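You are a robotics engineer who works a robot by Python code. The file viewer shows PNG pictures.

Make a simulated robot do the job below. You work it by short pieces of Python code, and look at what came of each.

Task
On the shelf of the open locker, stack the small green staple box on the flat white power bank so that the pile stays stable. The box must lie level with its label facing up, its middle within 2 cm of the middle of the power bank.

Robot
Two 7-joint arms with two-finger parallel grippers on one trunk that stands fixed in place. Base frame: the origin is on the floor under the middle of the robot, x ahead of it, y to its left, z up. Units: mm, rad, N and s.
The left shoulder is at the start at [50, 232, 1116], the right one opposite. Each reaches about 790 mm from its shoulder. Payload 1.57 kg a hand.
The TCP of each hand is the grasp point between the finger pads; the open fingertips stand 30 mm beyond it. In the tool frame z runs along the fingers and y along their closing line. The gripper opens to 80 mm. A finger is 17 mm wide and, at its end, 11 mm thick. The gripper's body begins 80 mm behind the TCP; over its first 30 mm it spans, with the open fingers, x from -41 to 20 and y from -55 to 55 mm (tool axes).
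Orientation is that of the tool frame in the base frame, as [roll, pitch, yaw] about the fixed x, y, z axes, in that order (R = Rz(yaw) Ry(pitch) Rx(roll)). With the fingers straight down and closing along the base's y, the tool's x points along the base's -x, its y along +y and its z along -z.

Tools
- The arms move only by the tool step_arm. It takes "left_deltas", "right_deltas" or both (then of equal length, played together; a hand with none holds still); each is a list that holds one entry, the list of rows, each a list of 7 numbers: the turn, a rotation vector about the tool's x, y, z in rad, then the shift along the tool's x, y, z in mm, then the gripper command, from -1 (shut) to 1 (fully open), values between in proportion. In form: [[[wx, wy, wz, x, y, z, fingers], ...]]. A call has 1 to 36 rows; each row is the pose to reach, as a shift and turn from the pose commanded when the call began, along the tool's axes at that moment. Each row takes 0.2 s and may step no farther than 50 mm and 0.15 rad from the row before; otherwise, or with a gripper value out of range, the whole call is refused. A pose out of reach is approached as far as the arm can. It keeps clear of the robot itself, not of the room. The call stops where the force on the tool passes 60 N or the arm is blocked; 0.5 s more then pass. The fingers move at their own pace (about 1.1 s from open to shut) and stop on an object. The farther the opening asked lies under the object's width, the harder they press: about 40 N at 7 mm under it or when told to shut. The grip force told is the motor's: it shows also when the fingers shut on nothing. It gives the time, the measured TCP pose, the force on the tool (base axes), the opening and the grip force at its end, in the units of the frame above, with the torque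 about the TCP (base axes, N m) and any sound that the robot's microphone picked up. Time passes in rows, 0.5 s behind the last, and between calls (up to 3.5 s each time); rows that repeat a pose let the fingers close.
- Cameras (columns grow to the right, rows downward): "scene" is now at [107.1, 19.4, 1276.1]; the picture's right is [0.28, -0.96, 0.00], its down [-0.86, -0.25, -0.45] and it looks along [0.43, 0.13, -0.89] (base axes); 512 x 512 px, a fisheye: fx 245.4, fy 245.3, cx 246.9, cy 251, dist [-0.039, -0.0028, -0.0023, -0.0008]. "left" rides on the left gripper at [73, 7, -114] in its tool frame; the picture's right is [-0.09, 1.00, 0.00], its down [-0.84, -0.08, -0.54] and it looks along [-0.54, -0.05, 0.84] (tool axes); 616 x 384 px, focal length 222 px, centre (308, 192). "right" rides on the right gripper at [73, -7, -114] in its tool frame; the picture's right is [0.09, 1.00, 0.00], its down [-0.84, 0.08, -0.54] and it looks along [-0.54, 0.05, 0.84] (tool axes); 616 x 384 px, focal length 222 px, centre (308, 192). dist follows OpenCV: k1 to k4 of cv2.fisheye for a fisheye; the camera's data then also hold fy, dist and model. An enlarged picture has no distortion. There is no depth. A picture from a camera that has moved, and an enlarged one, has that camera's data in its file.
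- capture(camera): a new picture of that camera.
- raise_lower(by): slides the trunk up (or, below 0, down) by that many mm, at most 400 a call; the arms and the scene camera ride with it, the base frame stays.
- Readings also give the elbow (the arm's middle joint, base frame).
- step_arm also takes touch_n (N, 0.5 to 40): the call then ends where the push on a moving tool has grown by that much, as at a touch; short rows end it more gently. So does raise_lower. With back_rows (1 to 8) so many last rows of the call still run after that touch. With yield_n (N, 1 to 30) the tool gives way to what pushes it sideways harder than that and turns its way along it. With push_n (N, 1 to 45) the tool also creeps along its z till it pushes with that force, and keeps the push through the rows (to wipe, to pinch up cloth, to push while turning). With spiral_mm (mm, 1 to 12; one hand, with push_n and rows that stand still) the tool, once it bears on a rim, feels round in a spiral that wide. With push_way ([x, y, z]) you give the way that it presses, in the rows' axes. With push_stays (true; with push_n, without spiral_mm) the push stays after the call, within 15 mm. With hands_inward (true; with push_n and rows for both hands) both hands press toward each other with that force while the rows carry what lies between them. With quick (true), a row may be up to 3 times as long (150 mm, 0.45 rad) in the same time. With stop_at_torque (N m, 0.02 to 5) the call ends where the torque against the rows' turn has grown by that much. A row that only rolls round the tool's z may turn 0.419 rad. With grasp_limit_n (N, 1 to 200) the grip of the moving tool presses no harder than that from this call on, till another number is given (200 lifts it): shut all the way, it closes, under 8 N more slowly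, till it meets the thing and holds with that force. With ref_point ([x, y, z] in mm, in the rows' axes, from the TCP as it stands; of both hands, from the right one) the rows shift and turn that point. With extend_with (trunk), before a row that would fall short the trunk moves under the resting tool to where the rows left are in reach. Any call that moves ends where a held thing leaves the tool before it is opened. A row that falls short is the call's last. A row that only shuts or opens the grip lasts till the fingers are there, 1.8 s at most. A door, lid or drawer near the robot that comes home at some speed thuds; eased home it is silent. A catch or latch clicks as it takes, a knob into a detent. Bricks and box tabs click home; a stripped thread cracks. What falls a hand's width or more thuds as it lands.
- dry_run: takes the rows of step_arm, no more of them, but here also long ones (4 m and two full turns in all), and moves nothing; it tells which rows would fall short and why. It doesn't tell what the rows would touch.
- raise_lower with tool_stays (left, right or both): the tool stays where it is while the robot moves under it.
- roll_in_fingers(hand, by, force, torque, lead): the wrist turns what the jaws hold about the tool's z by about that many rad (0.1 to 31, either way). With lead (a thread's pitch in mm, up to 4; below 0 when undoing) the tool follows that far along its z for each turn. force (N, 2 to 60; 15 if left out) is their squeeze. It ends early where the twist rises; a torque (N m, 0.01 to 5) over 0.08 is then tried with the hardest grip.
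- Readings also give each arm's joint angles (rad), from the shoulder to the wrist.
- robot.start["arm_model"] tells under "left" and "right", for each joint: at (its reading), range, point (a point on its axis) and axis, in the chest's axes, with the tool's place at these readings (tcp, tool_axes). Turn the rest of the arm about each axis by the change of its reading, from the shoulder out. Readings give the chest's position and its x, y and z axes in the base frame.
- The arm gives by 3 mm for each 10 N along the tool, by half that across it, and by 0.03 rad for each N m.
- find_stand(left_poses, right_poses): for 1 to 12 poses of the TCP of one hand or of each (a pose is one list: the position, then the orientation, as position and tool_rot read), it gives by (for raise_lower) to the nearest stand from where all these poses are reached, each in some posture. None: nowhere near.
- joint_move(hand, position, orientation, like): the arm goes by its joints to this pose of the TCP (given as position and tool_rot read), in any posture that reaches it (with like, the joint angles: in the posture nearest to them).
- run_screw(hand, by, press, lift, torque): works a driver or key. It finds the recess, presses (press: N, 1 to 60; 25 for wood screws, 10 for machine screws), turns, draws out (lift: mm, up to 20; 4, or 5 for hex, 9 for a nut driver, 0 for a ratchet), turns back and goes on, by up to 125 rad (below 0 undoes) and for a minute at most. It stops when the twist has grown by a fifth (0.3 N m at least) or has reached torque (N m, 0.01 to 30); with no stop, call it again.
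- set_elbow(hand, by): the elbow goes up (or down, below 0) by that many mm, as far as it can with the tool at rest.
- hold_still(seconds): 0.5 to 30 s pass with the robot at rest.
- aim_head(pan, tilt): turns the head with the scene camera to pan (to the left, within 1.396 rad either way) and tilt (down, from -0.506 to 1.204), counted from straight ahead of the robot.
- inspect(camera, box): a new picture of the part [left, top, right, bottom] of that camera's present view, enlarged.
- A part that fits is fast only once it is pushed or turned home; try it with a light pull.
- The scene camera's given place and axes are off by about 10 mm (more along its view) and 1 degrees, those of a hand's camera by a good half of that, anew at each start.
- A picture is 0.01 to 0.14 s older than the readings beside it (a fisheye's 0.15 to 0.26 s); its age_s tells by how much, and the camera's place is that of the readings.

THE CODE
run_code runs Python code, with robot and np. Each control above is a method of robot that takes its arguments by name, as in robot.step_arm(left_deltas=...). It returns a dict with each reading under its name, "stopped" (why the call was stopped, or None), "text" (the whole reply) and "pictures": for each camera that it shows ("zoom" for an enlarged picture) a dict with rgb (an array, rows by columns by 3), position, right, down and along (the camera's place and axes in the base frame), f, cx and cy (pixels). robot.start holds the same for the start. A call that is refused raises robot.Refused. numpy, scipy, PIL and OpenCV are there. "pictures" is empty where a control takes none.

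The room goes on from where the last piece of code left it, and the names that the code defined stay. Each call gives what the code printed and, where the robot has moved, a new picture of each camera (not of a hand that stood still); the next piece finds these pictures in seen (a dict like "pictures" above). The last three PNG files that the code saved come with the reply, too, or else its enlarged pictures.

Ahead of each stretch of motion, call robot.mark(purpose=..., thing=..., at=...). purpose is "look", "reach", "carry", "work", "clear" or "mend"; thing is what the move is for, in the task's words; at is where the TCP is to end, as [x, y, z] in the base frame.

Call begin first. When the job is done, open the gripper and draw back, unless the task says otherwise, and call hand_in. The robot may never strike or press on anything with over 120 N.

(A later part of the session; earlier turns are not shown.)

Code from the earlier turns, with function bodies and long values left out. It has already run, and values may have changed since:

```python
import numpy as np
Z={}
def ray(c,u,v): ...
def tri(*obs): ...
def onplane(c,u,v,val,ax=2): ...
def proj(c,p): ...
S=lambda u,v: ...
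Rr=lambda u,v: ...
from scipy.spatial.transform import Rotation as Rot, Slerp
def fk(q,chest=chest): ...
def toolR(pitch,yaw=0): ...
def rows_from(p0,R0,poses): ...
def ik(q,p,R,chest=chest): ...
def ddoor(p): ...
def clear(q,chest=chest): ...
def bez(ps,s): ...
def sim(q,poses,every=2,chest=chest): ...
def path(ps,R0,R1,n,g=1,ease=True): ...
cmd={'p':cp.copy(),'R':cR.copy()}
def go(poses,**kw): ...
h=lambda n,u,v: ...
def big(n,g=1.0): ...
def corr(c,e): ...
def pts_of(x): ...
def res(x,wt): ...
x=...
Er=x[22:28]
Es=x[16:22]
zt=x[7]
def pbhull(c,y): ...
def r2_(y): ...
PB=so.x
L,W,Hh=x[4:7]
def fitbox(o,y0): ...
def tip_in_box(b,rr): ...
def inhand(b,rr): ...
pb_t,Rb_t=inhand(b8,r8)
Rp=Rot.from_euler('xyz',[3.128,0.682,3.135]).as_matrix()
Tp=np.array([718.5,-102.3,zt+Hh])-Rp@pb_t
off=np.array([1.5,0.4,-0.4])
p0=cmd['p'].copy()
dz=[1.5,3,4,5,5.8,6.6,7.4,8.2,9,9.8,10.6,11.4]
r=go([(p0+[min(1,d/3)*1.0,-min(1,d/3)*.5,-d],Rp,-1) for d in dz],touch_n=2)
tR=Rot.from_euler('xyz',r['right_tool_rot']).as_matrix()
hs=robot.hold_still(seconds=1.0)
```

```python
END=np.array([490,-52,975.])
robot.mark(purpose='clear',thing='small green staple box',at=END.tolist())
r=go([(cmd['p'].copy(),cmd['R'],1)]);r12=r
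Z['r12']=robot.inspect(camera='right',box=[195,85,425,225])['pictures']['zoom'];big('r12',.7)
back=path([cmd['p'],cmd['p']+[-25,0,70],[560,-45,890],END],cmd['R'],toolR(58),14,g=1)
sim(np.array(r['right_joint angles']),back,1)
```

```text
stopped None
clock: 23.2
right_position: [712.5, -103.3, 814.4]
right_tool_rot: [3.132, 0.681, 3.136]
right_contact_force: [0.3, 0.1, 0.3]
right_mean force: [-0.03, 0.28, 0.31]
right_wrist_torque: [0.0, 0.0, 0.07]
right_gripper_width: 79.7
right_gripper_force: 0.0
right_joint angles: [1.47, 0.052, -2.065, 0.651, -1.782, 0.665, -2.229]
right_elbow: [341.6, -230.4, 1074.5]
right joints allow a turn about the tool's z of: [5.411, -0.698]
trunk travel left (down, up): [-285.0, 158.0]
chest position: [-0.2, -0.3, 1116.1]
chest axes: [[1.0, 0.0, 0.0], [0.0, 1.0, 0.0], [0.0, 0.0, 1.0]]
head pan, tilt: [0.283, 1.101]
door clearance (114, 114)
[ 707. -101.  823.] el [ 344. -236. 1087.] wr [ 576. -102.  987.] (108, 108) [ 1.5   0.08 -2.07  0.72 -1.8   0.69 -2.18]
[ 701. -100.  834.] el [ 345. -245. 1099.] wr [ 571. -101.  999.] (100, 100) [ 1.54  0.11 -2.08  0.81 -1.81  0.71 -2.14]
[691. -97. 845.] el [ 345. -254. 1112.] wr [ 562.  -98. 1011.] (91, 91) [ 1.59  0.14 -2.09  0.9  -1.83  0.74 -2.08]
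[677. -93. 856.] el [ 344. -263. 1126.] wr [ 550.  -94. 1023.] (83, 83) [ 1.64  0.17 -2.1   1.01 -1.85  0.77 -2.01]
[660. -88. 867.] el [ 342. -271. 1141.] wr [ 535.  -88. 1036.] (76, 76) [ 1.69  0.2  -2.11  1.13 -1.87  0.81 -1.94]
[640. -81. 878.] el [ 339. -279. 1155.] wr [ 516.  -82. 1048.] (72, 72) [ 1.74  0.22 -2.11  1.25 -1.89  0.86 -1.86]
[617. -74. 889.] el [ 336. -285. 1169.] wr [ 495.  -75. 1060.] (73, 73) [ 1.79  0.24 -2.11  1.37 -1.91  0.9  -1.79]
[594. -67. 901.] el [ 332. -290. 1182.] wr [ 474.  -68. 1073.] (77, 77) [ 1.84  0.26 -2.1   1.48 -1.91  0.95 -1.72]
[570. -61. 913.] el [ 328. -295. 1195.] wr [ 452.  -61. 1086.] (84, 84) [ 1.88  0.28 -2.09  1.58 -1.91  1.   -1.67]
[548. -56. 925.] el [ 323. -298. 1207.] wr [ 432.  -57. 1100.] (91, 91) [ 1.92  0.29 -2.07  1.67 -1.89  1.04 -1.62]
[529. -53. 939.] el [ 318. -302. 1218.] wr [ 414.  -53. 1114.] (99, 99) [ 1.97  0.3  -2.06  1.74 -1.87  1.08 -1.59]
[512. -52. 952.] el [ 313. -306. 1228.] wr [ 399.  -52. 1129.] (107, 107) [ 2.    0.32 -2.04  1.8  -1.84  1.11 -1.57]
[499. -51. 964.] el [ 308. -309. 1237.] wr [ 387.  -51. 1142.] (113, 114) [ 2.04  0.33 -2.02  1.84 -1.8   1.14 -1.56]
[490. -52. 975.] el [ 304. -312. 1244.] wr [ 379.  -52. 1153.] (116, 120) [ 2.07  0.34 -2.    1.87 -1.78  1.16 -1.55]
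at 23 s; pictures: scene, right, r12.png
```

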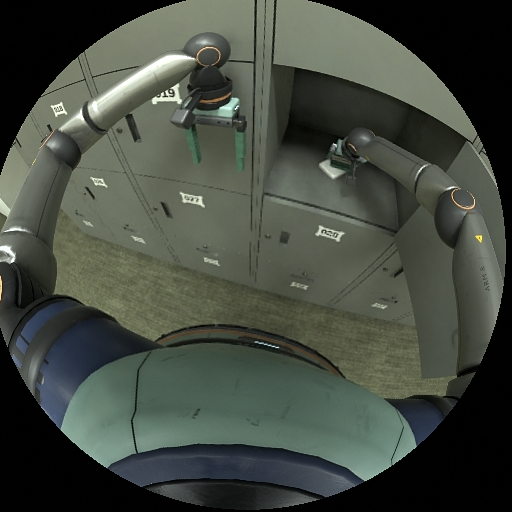

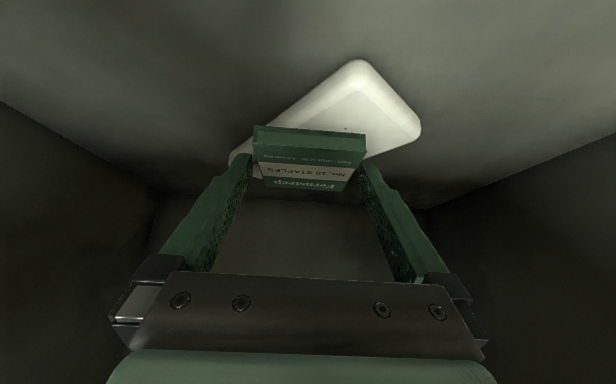

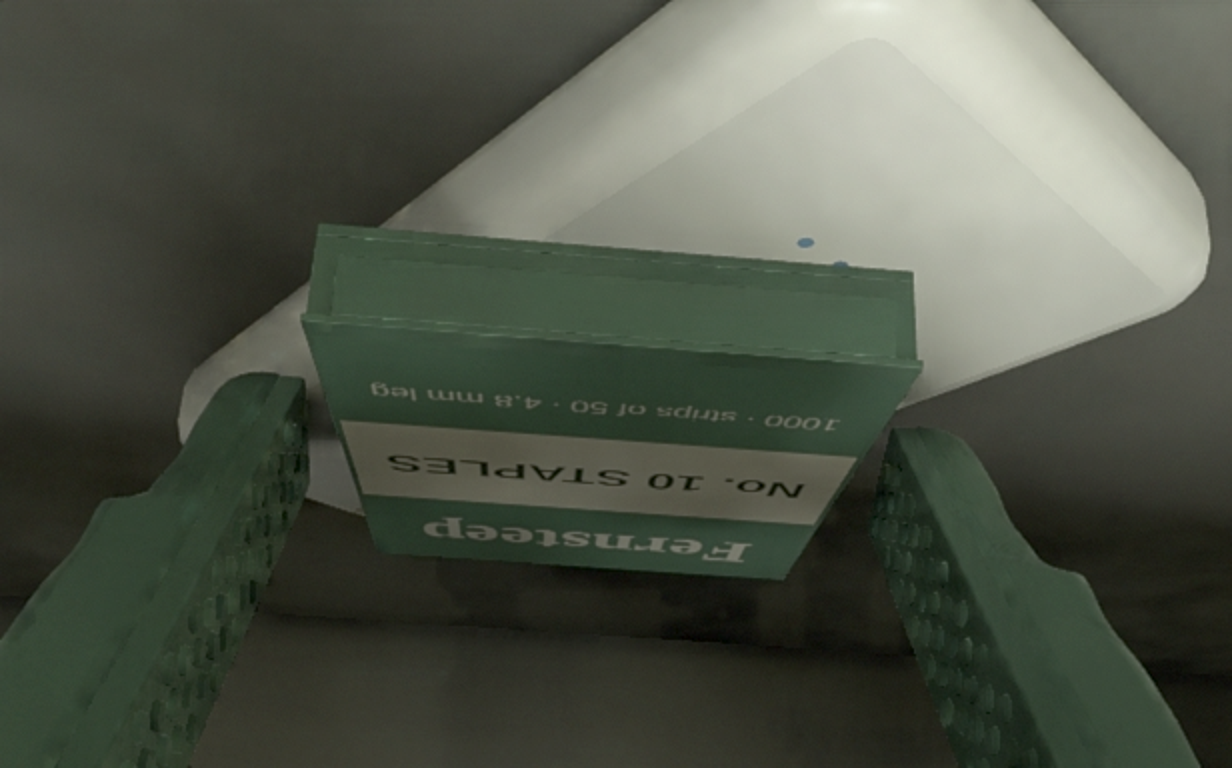

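```python
b12=fitbox({'r12':{'BL':(784,579),'BR':(379,552),'FR':(301,319),'FL':(923,366)}},[718,-102,798,0,0,0])
END=np.array([485,-45,945.])
back=path([cmd['p'],cmd['p']+[-15,0,65],[610,-40,825],[530,-30,880],END],cmd['R'],toolR(53),14,g=1)
q=np.array(r['right_joint angles'])
for p,R_,g in back:
    q=ik(q,p,R_);t,_,pts,_=fk(q);w=pts[5]
    print(p.round(),'door',clear(q),'wrist-top',round(np.hypot(max(0,515-w[0]),max(0,1125-w[2]))))
```

```text
top centre [ 718.2 -103.1  801. ] rpy deg [ 0.3 -0.1  0.6] cost 0.0
[ 708. -101.  825.] door (108, 108) wrist-top 137
[701. -98. 834.] door (100, 100) wrist-top 127
[691. -93. 842.] door (94, 94) wrist-top 119
[676. -86. 848.] door (88, 88) wrist-top 113
[657. -76. 851.] door (83, 83) wrist-top 109
[634. -66. 855.] door (80, 80) wrist-top 106
[610. -57. 859.] door (80, 80) wrist-top 106
[585. -49. 867.] door (81, 81) wrist-top 110
[561. -43. 877.] door (84, 84) wrist-top 116
[539. -40. 890.] door (88, 88) wrist-top 124
[520. -40. 905.] door (94, 94) wrist-top 133
[505. -41. 920.] door (100, 100) wrist-top 142
[493. -43. 934.] door (106, 106) wrist-top 150
[485. -45. 945.] door (111, 111) wrist-top 157
at 23 s; pictures: none, as the robot has not moved
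```

```python
robot.mark(purpose='clear',thing='small green staple box',at=END.tolist())
r=go(back);r13=r
Z['R13']=r['pictures'].get('right') or robot.capture(camera='right')['pictures']['right']
u,v=proj('R13',[718,-102,790])
Z['r13']=robot.inspect(camera='right',box=[int(u-52),int(v-32),int(u+52),int(v+32)])['pictures']['zoom'];big('r13',.7)
Z['s13']=robot.inspect(camera='scene',box=[298,145,362,205])['pictures']['zoom'];big('s13',.8)
```

```text
stopped None
clock: 26.5
right_position: [484.9, -49.5, 946.6]
right_tool_rot: [3.134, 0.65, 3.14]
right_contact_force: [0.0, 0.4, 0.2]
right_wrist_torque: [0.0, 0.0, 0.02]
right_gripper_width: 79.8
right_gripper_force: 0.1
right_joint angles: [2.007, 0.319, -2.044, 1.953, -1.991, 1.162, -1.37]
right_elbow: [311.8, -308.6, 1229.6]
right joints allow a turn about the tool's z of: [5.236, -1.745]
trunk travel left (down, up): [-285.0, 158.0]
chest position: [-0.1, -0.3, 1116.4]
chest axes: [[1.0, 0.0, -0.0001], [0.0, 1.0, -0.0001], [0.0001, 0.0001, 1.0]]
head pan, tilt: [0.283, 1.101]
door clearance (106, 107)
at 26 s; pictures: scene, right, r13.png, s13.png
```

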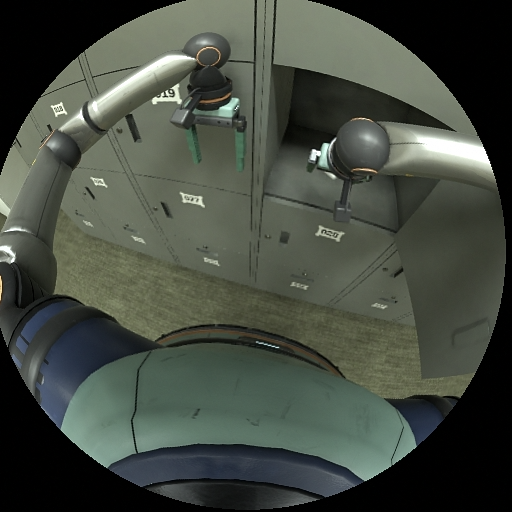

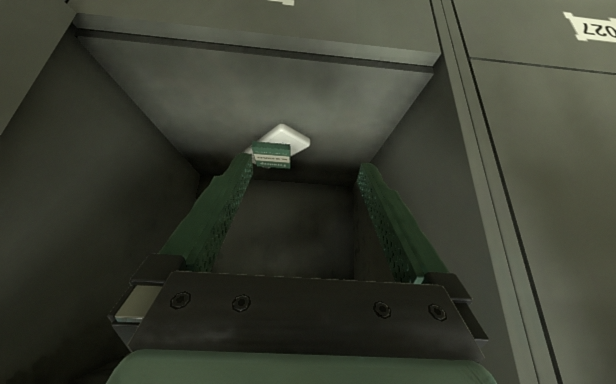

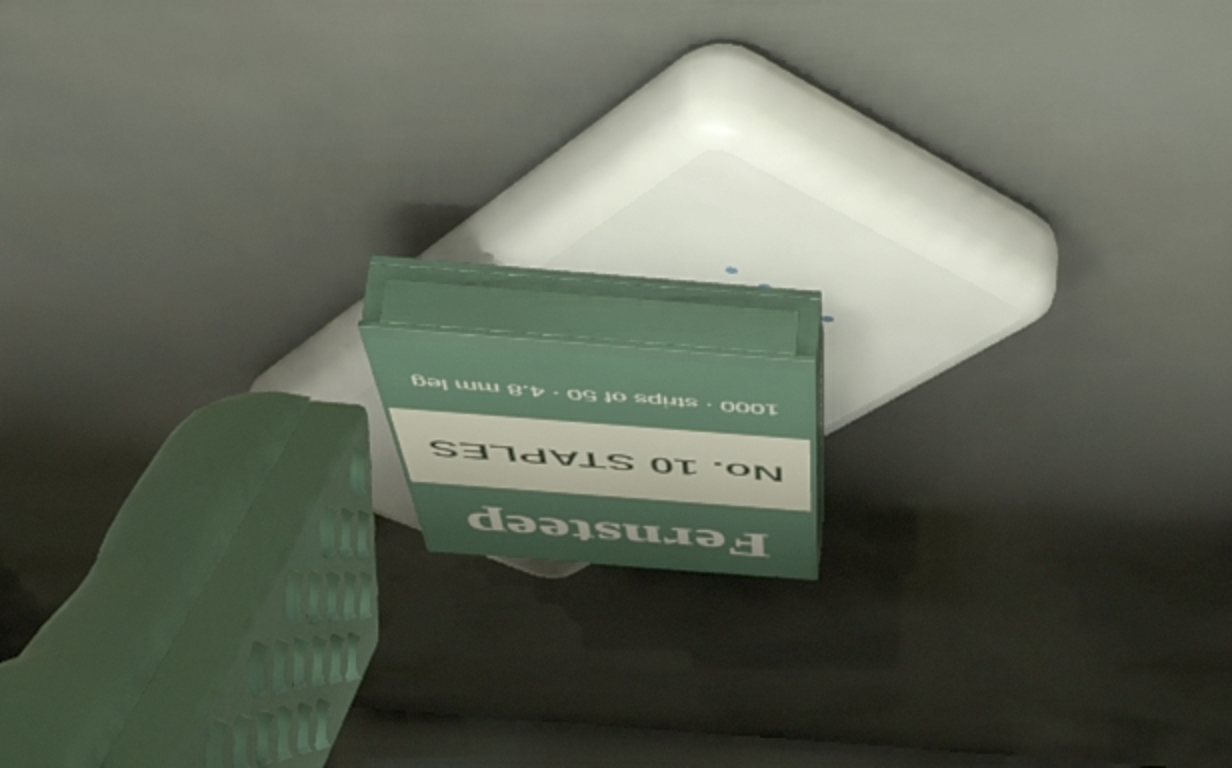

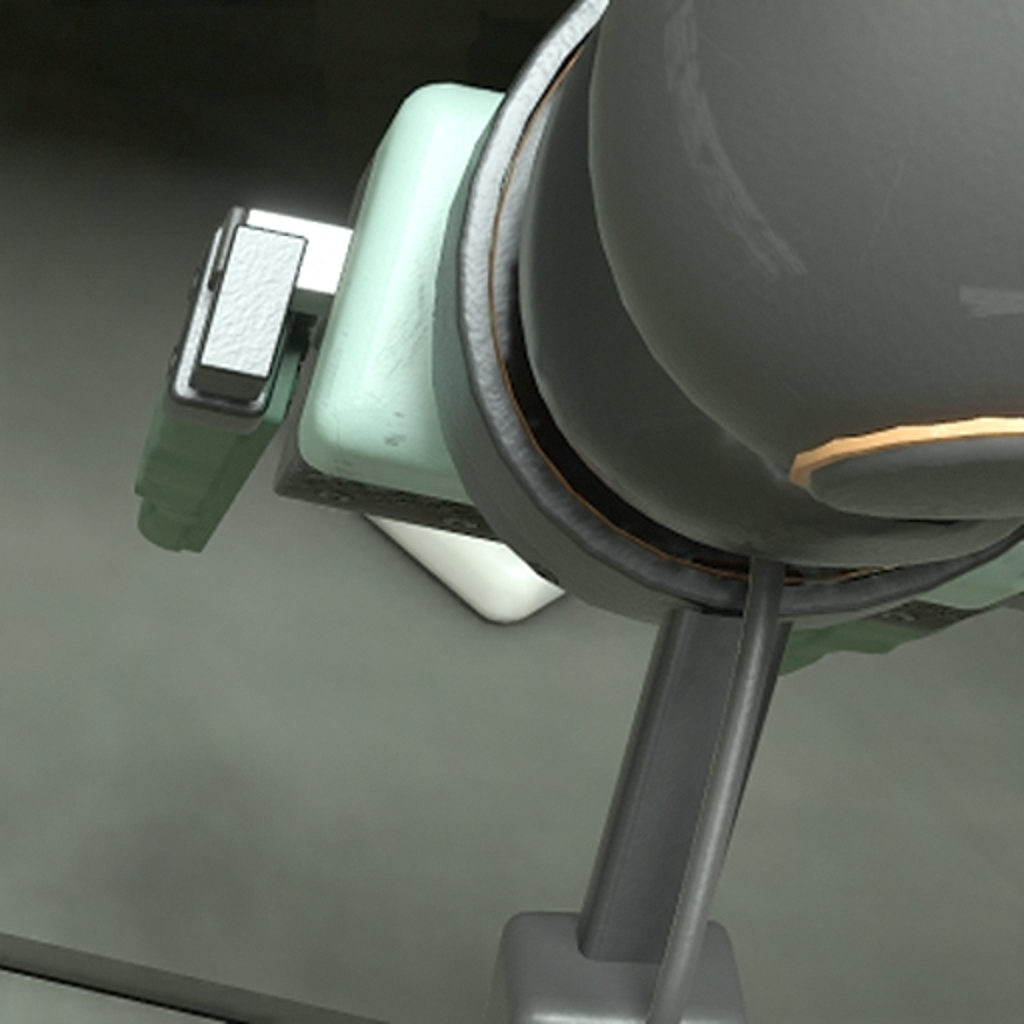

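```python
b13=fitbox({'r13':{'BL':(818,580),'BR':(428,550),'FR':(359,324),'FL':(816,358),'FRb':(372,256),'FLb':(822,291)}},b12)
c=corr('r13',Er)
P=np.mean([onplane(c,*h('r13',*uv)[1:],zt+Hh) for uv in [(818,580),(428,550),(359,324),(816,358)]],0)
l1=onplane(c,*h('r13',828,319)[1:],zt);l4=onplane(c,*h('r13',732,270)[1:],zt)
sh=(l1+l4-pts_of(x)['led1']-pts_of(x)['led4'])/2
print('box',P,'bank shift',sh,'offset mm',np.linalg.norm(P[:2]-PB[:2]-sh[:2]))
Z['r14']=robot.inspect(camera='right',box=[int(u-52),int(v-32),int(u+52),int(v+32)])['pictures']['zoom']
print(np.abs(Z['r14']['rgb'].astype(float)-Z['r13']['rgb']).mean())
```

```text
top centre [ 719.3 -102.2  797.7] rpy deg [ 0.1 -0.3  0.5] cost 0.3
box [ 718.1   -102.075  798.4  ] bank shift [-2.8903008   0.11473946  0.04470029] offset mm 1.9972222441080705
2.7074666869588744
at 26 s; pictures: 060_zoom.png
```

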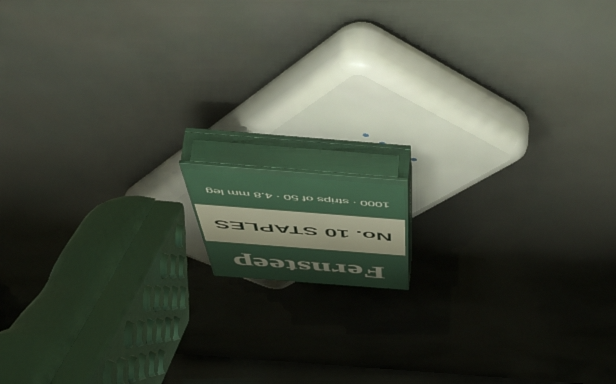

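Request:
hand_in()

```text
Handed in.
```

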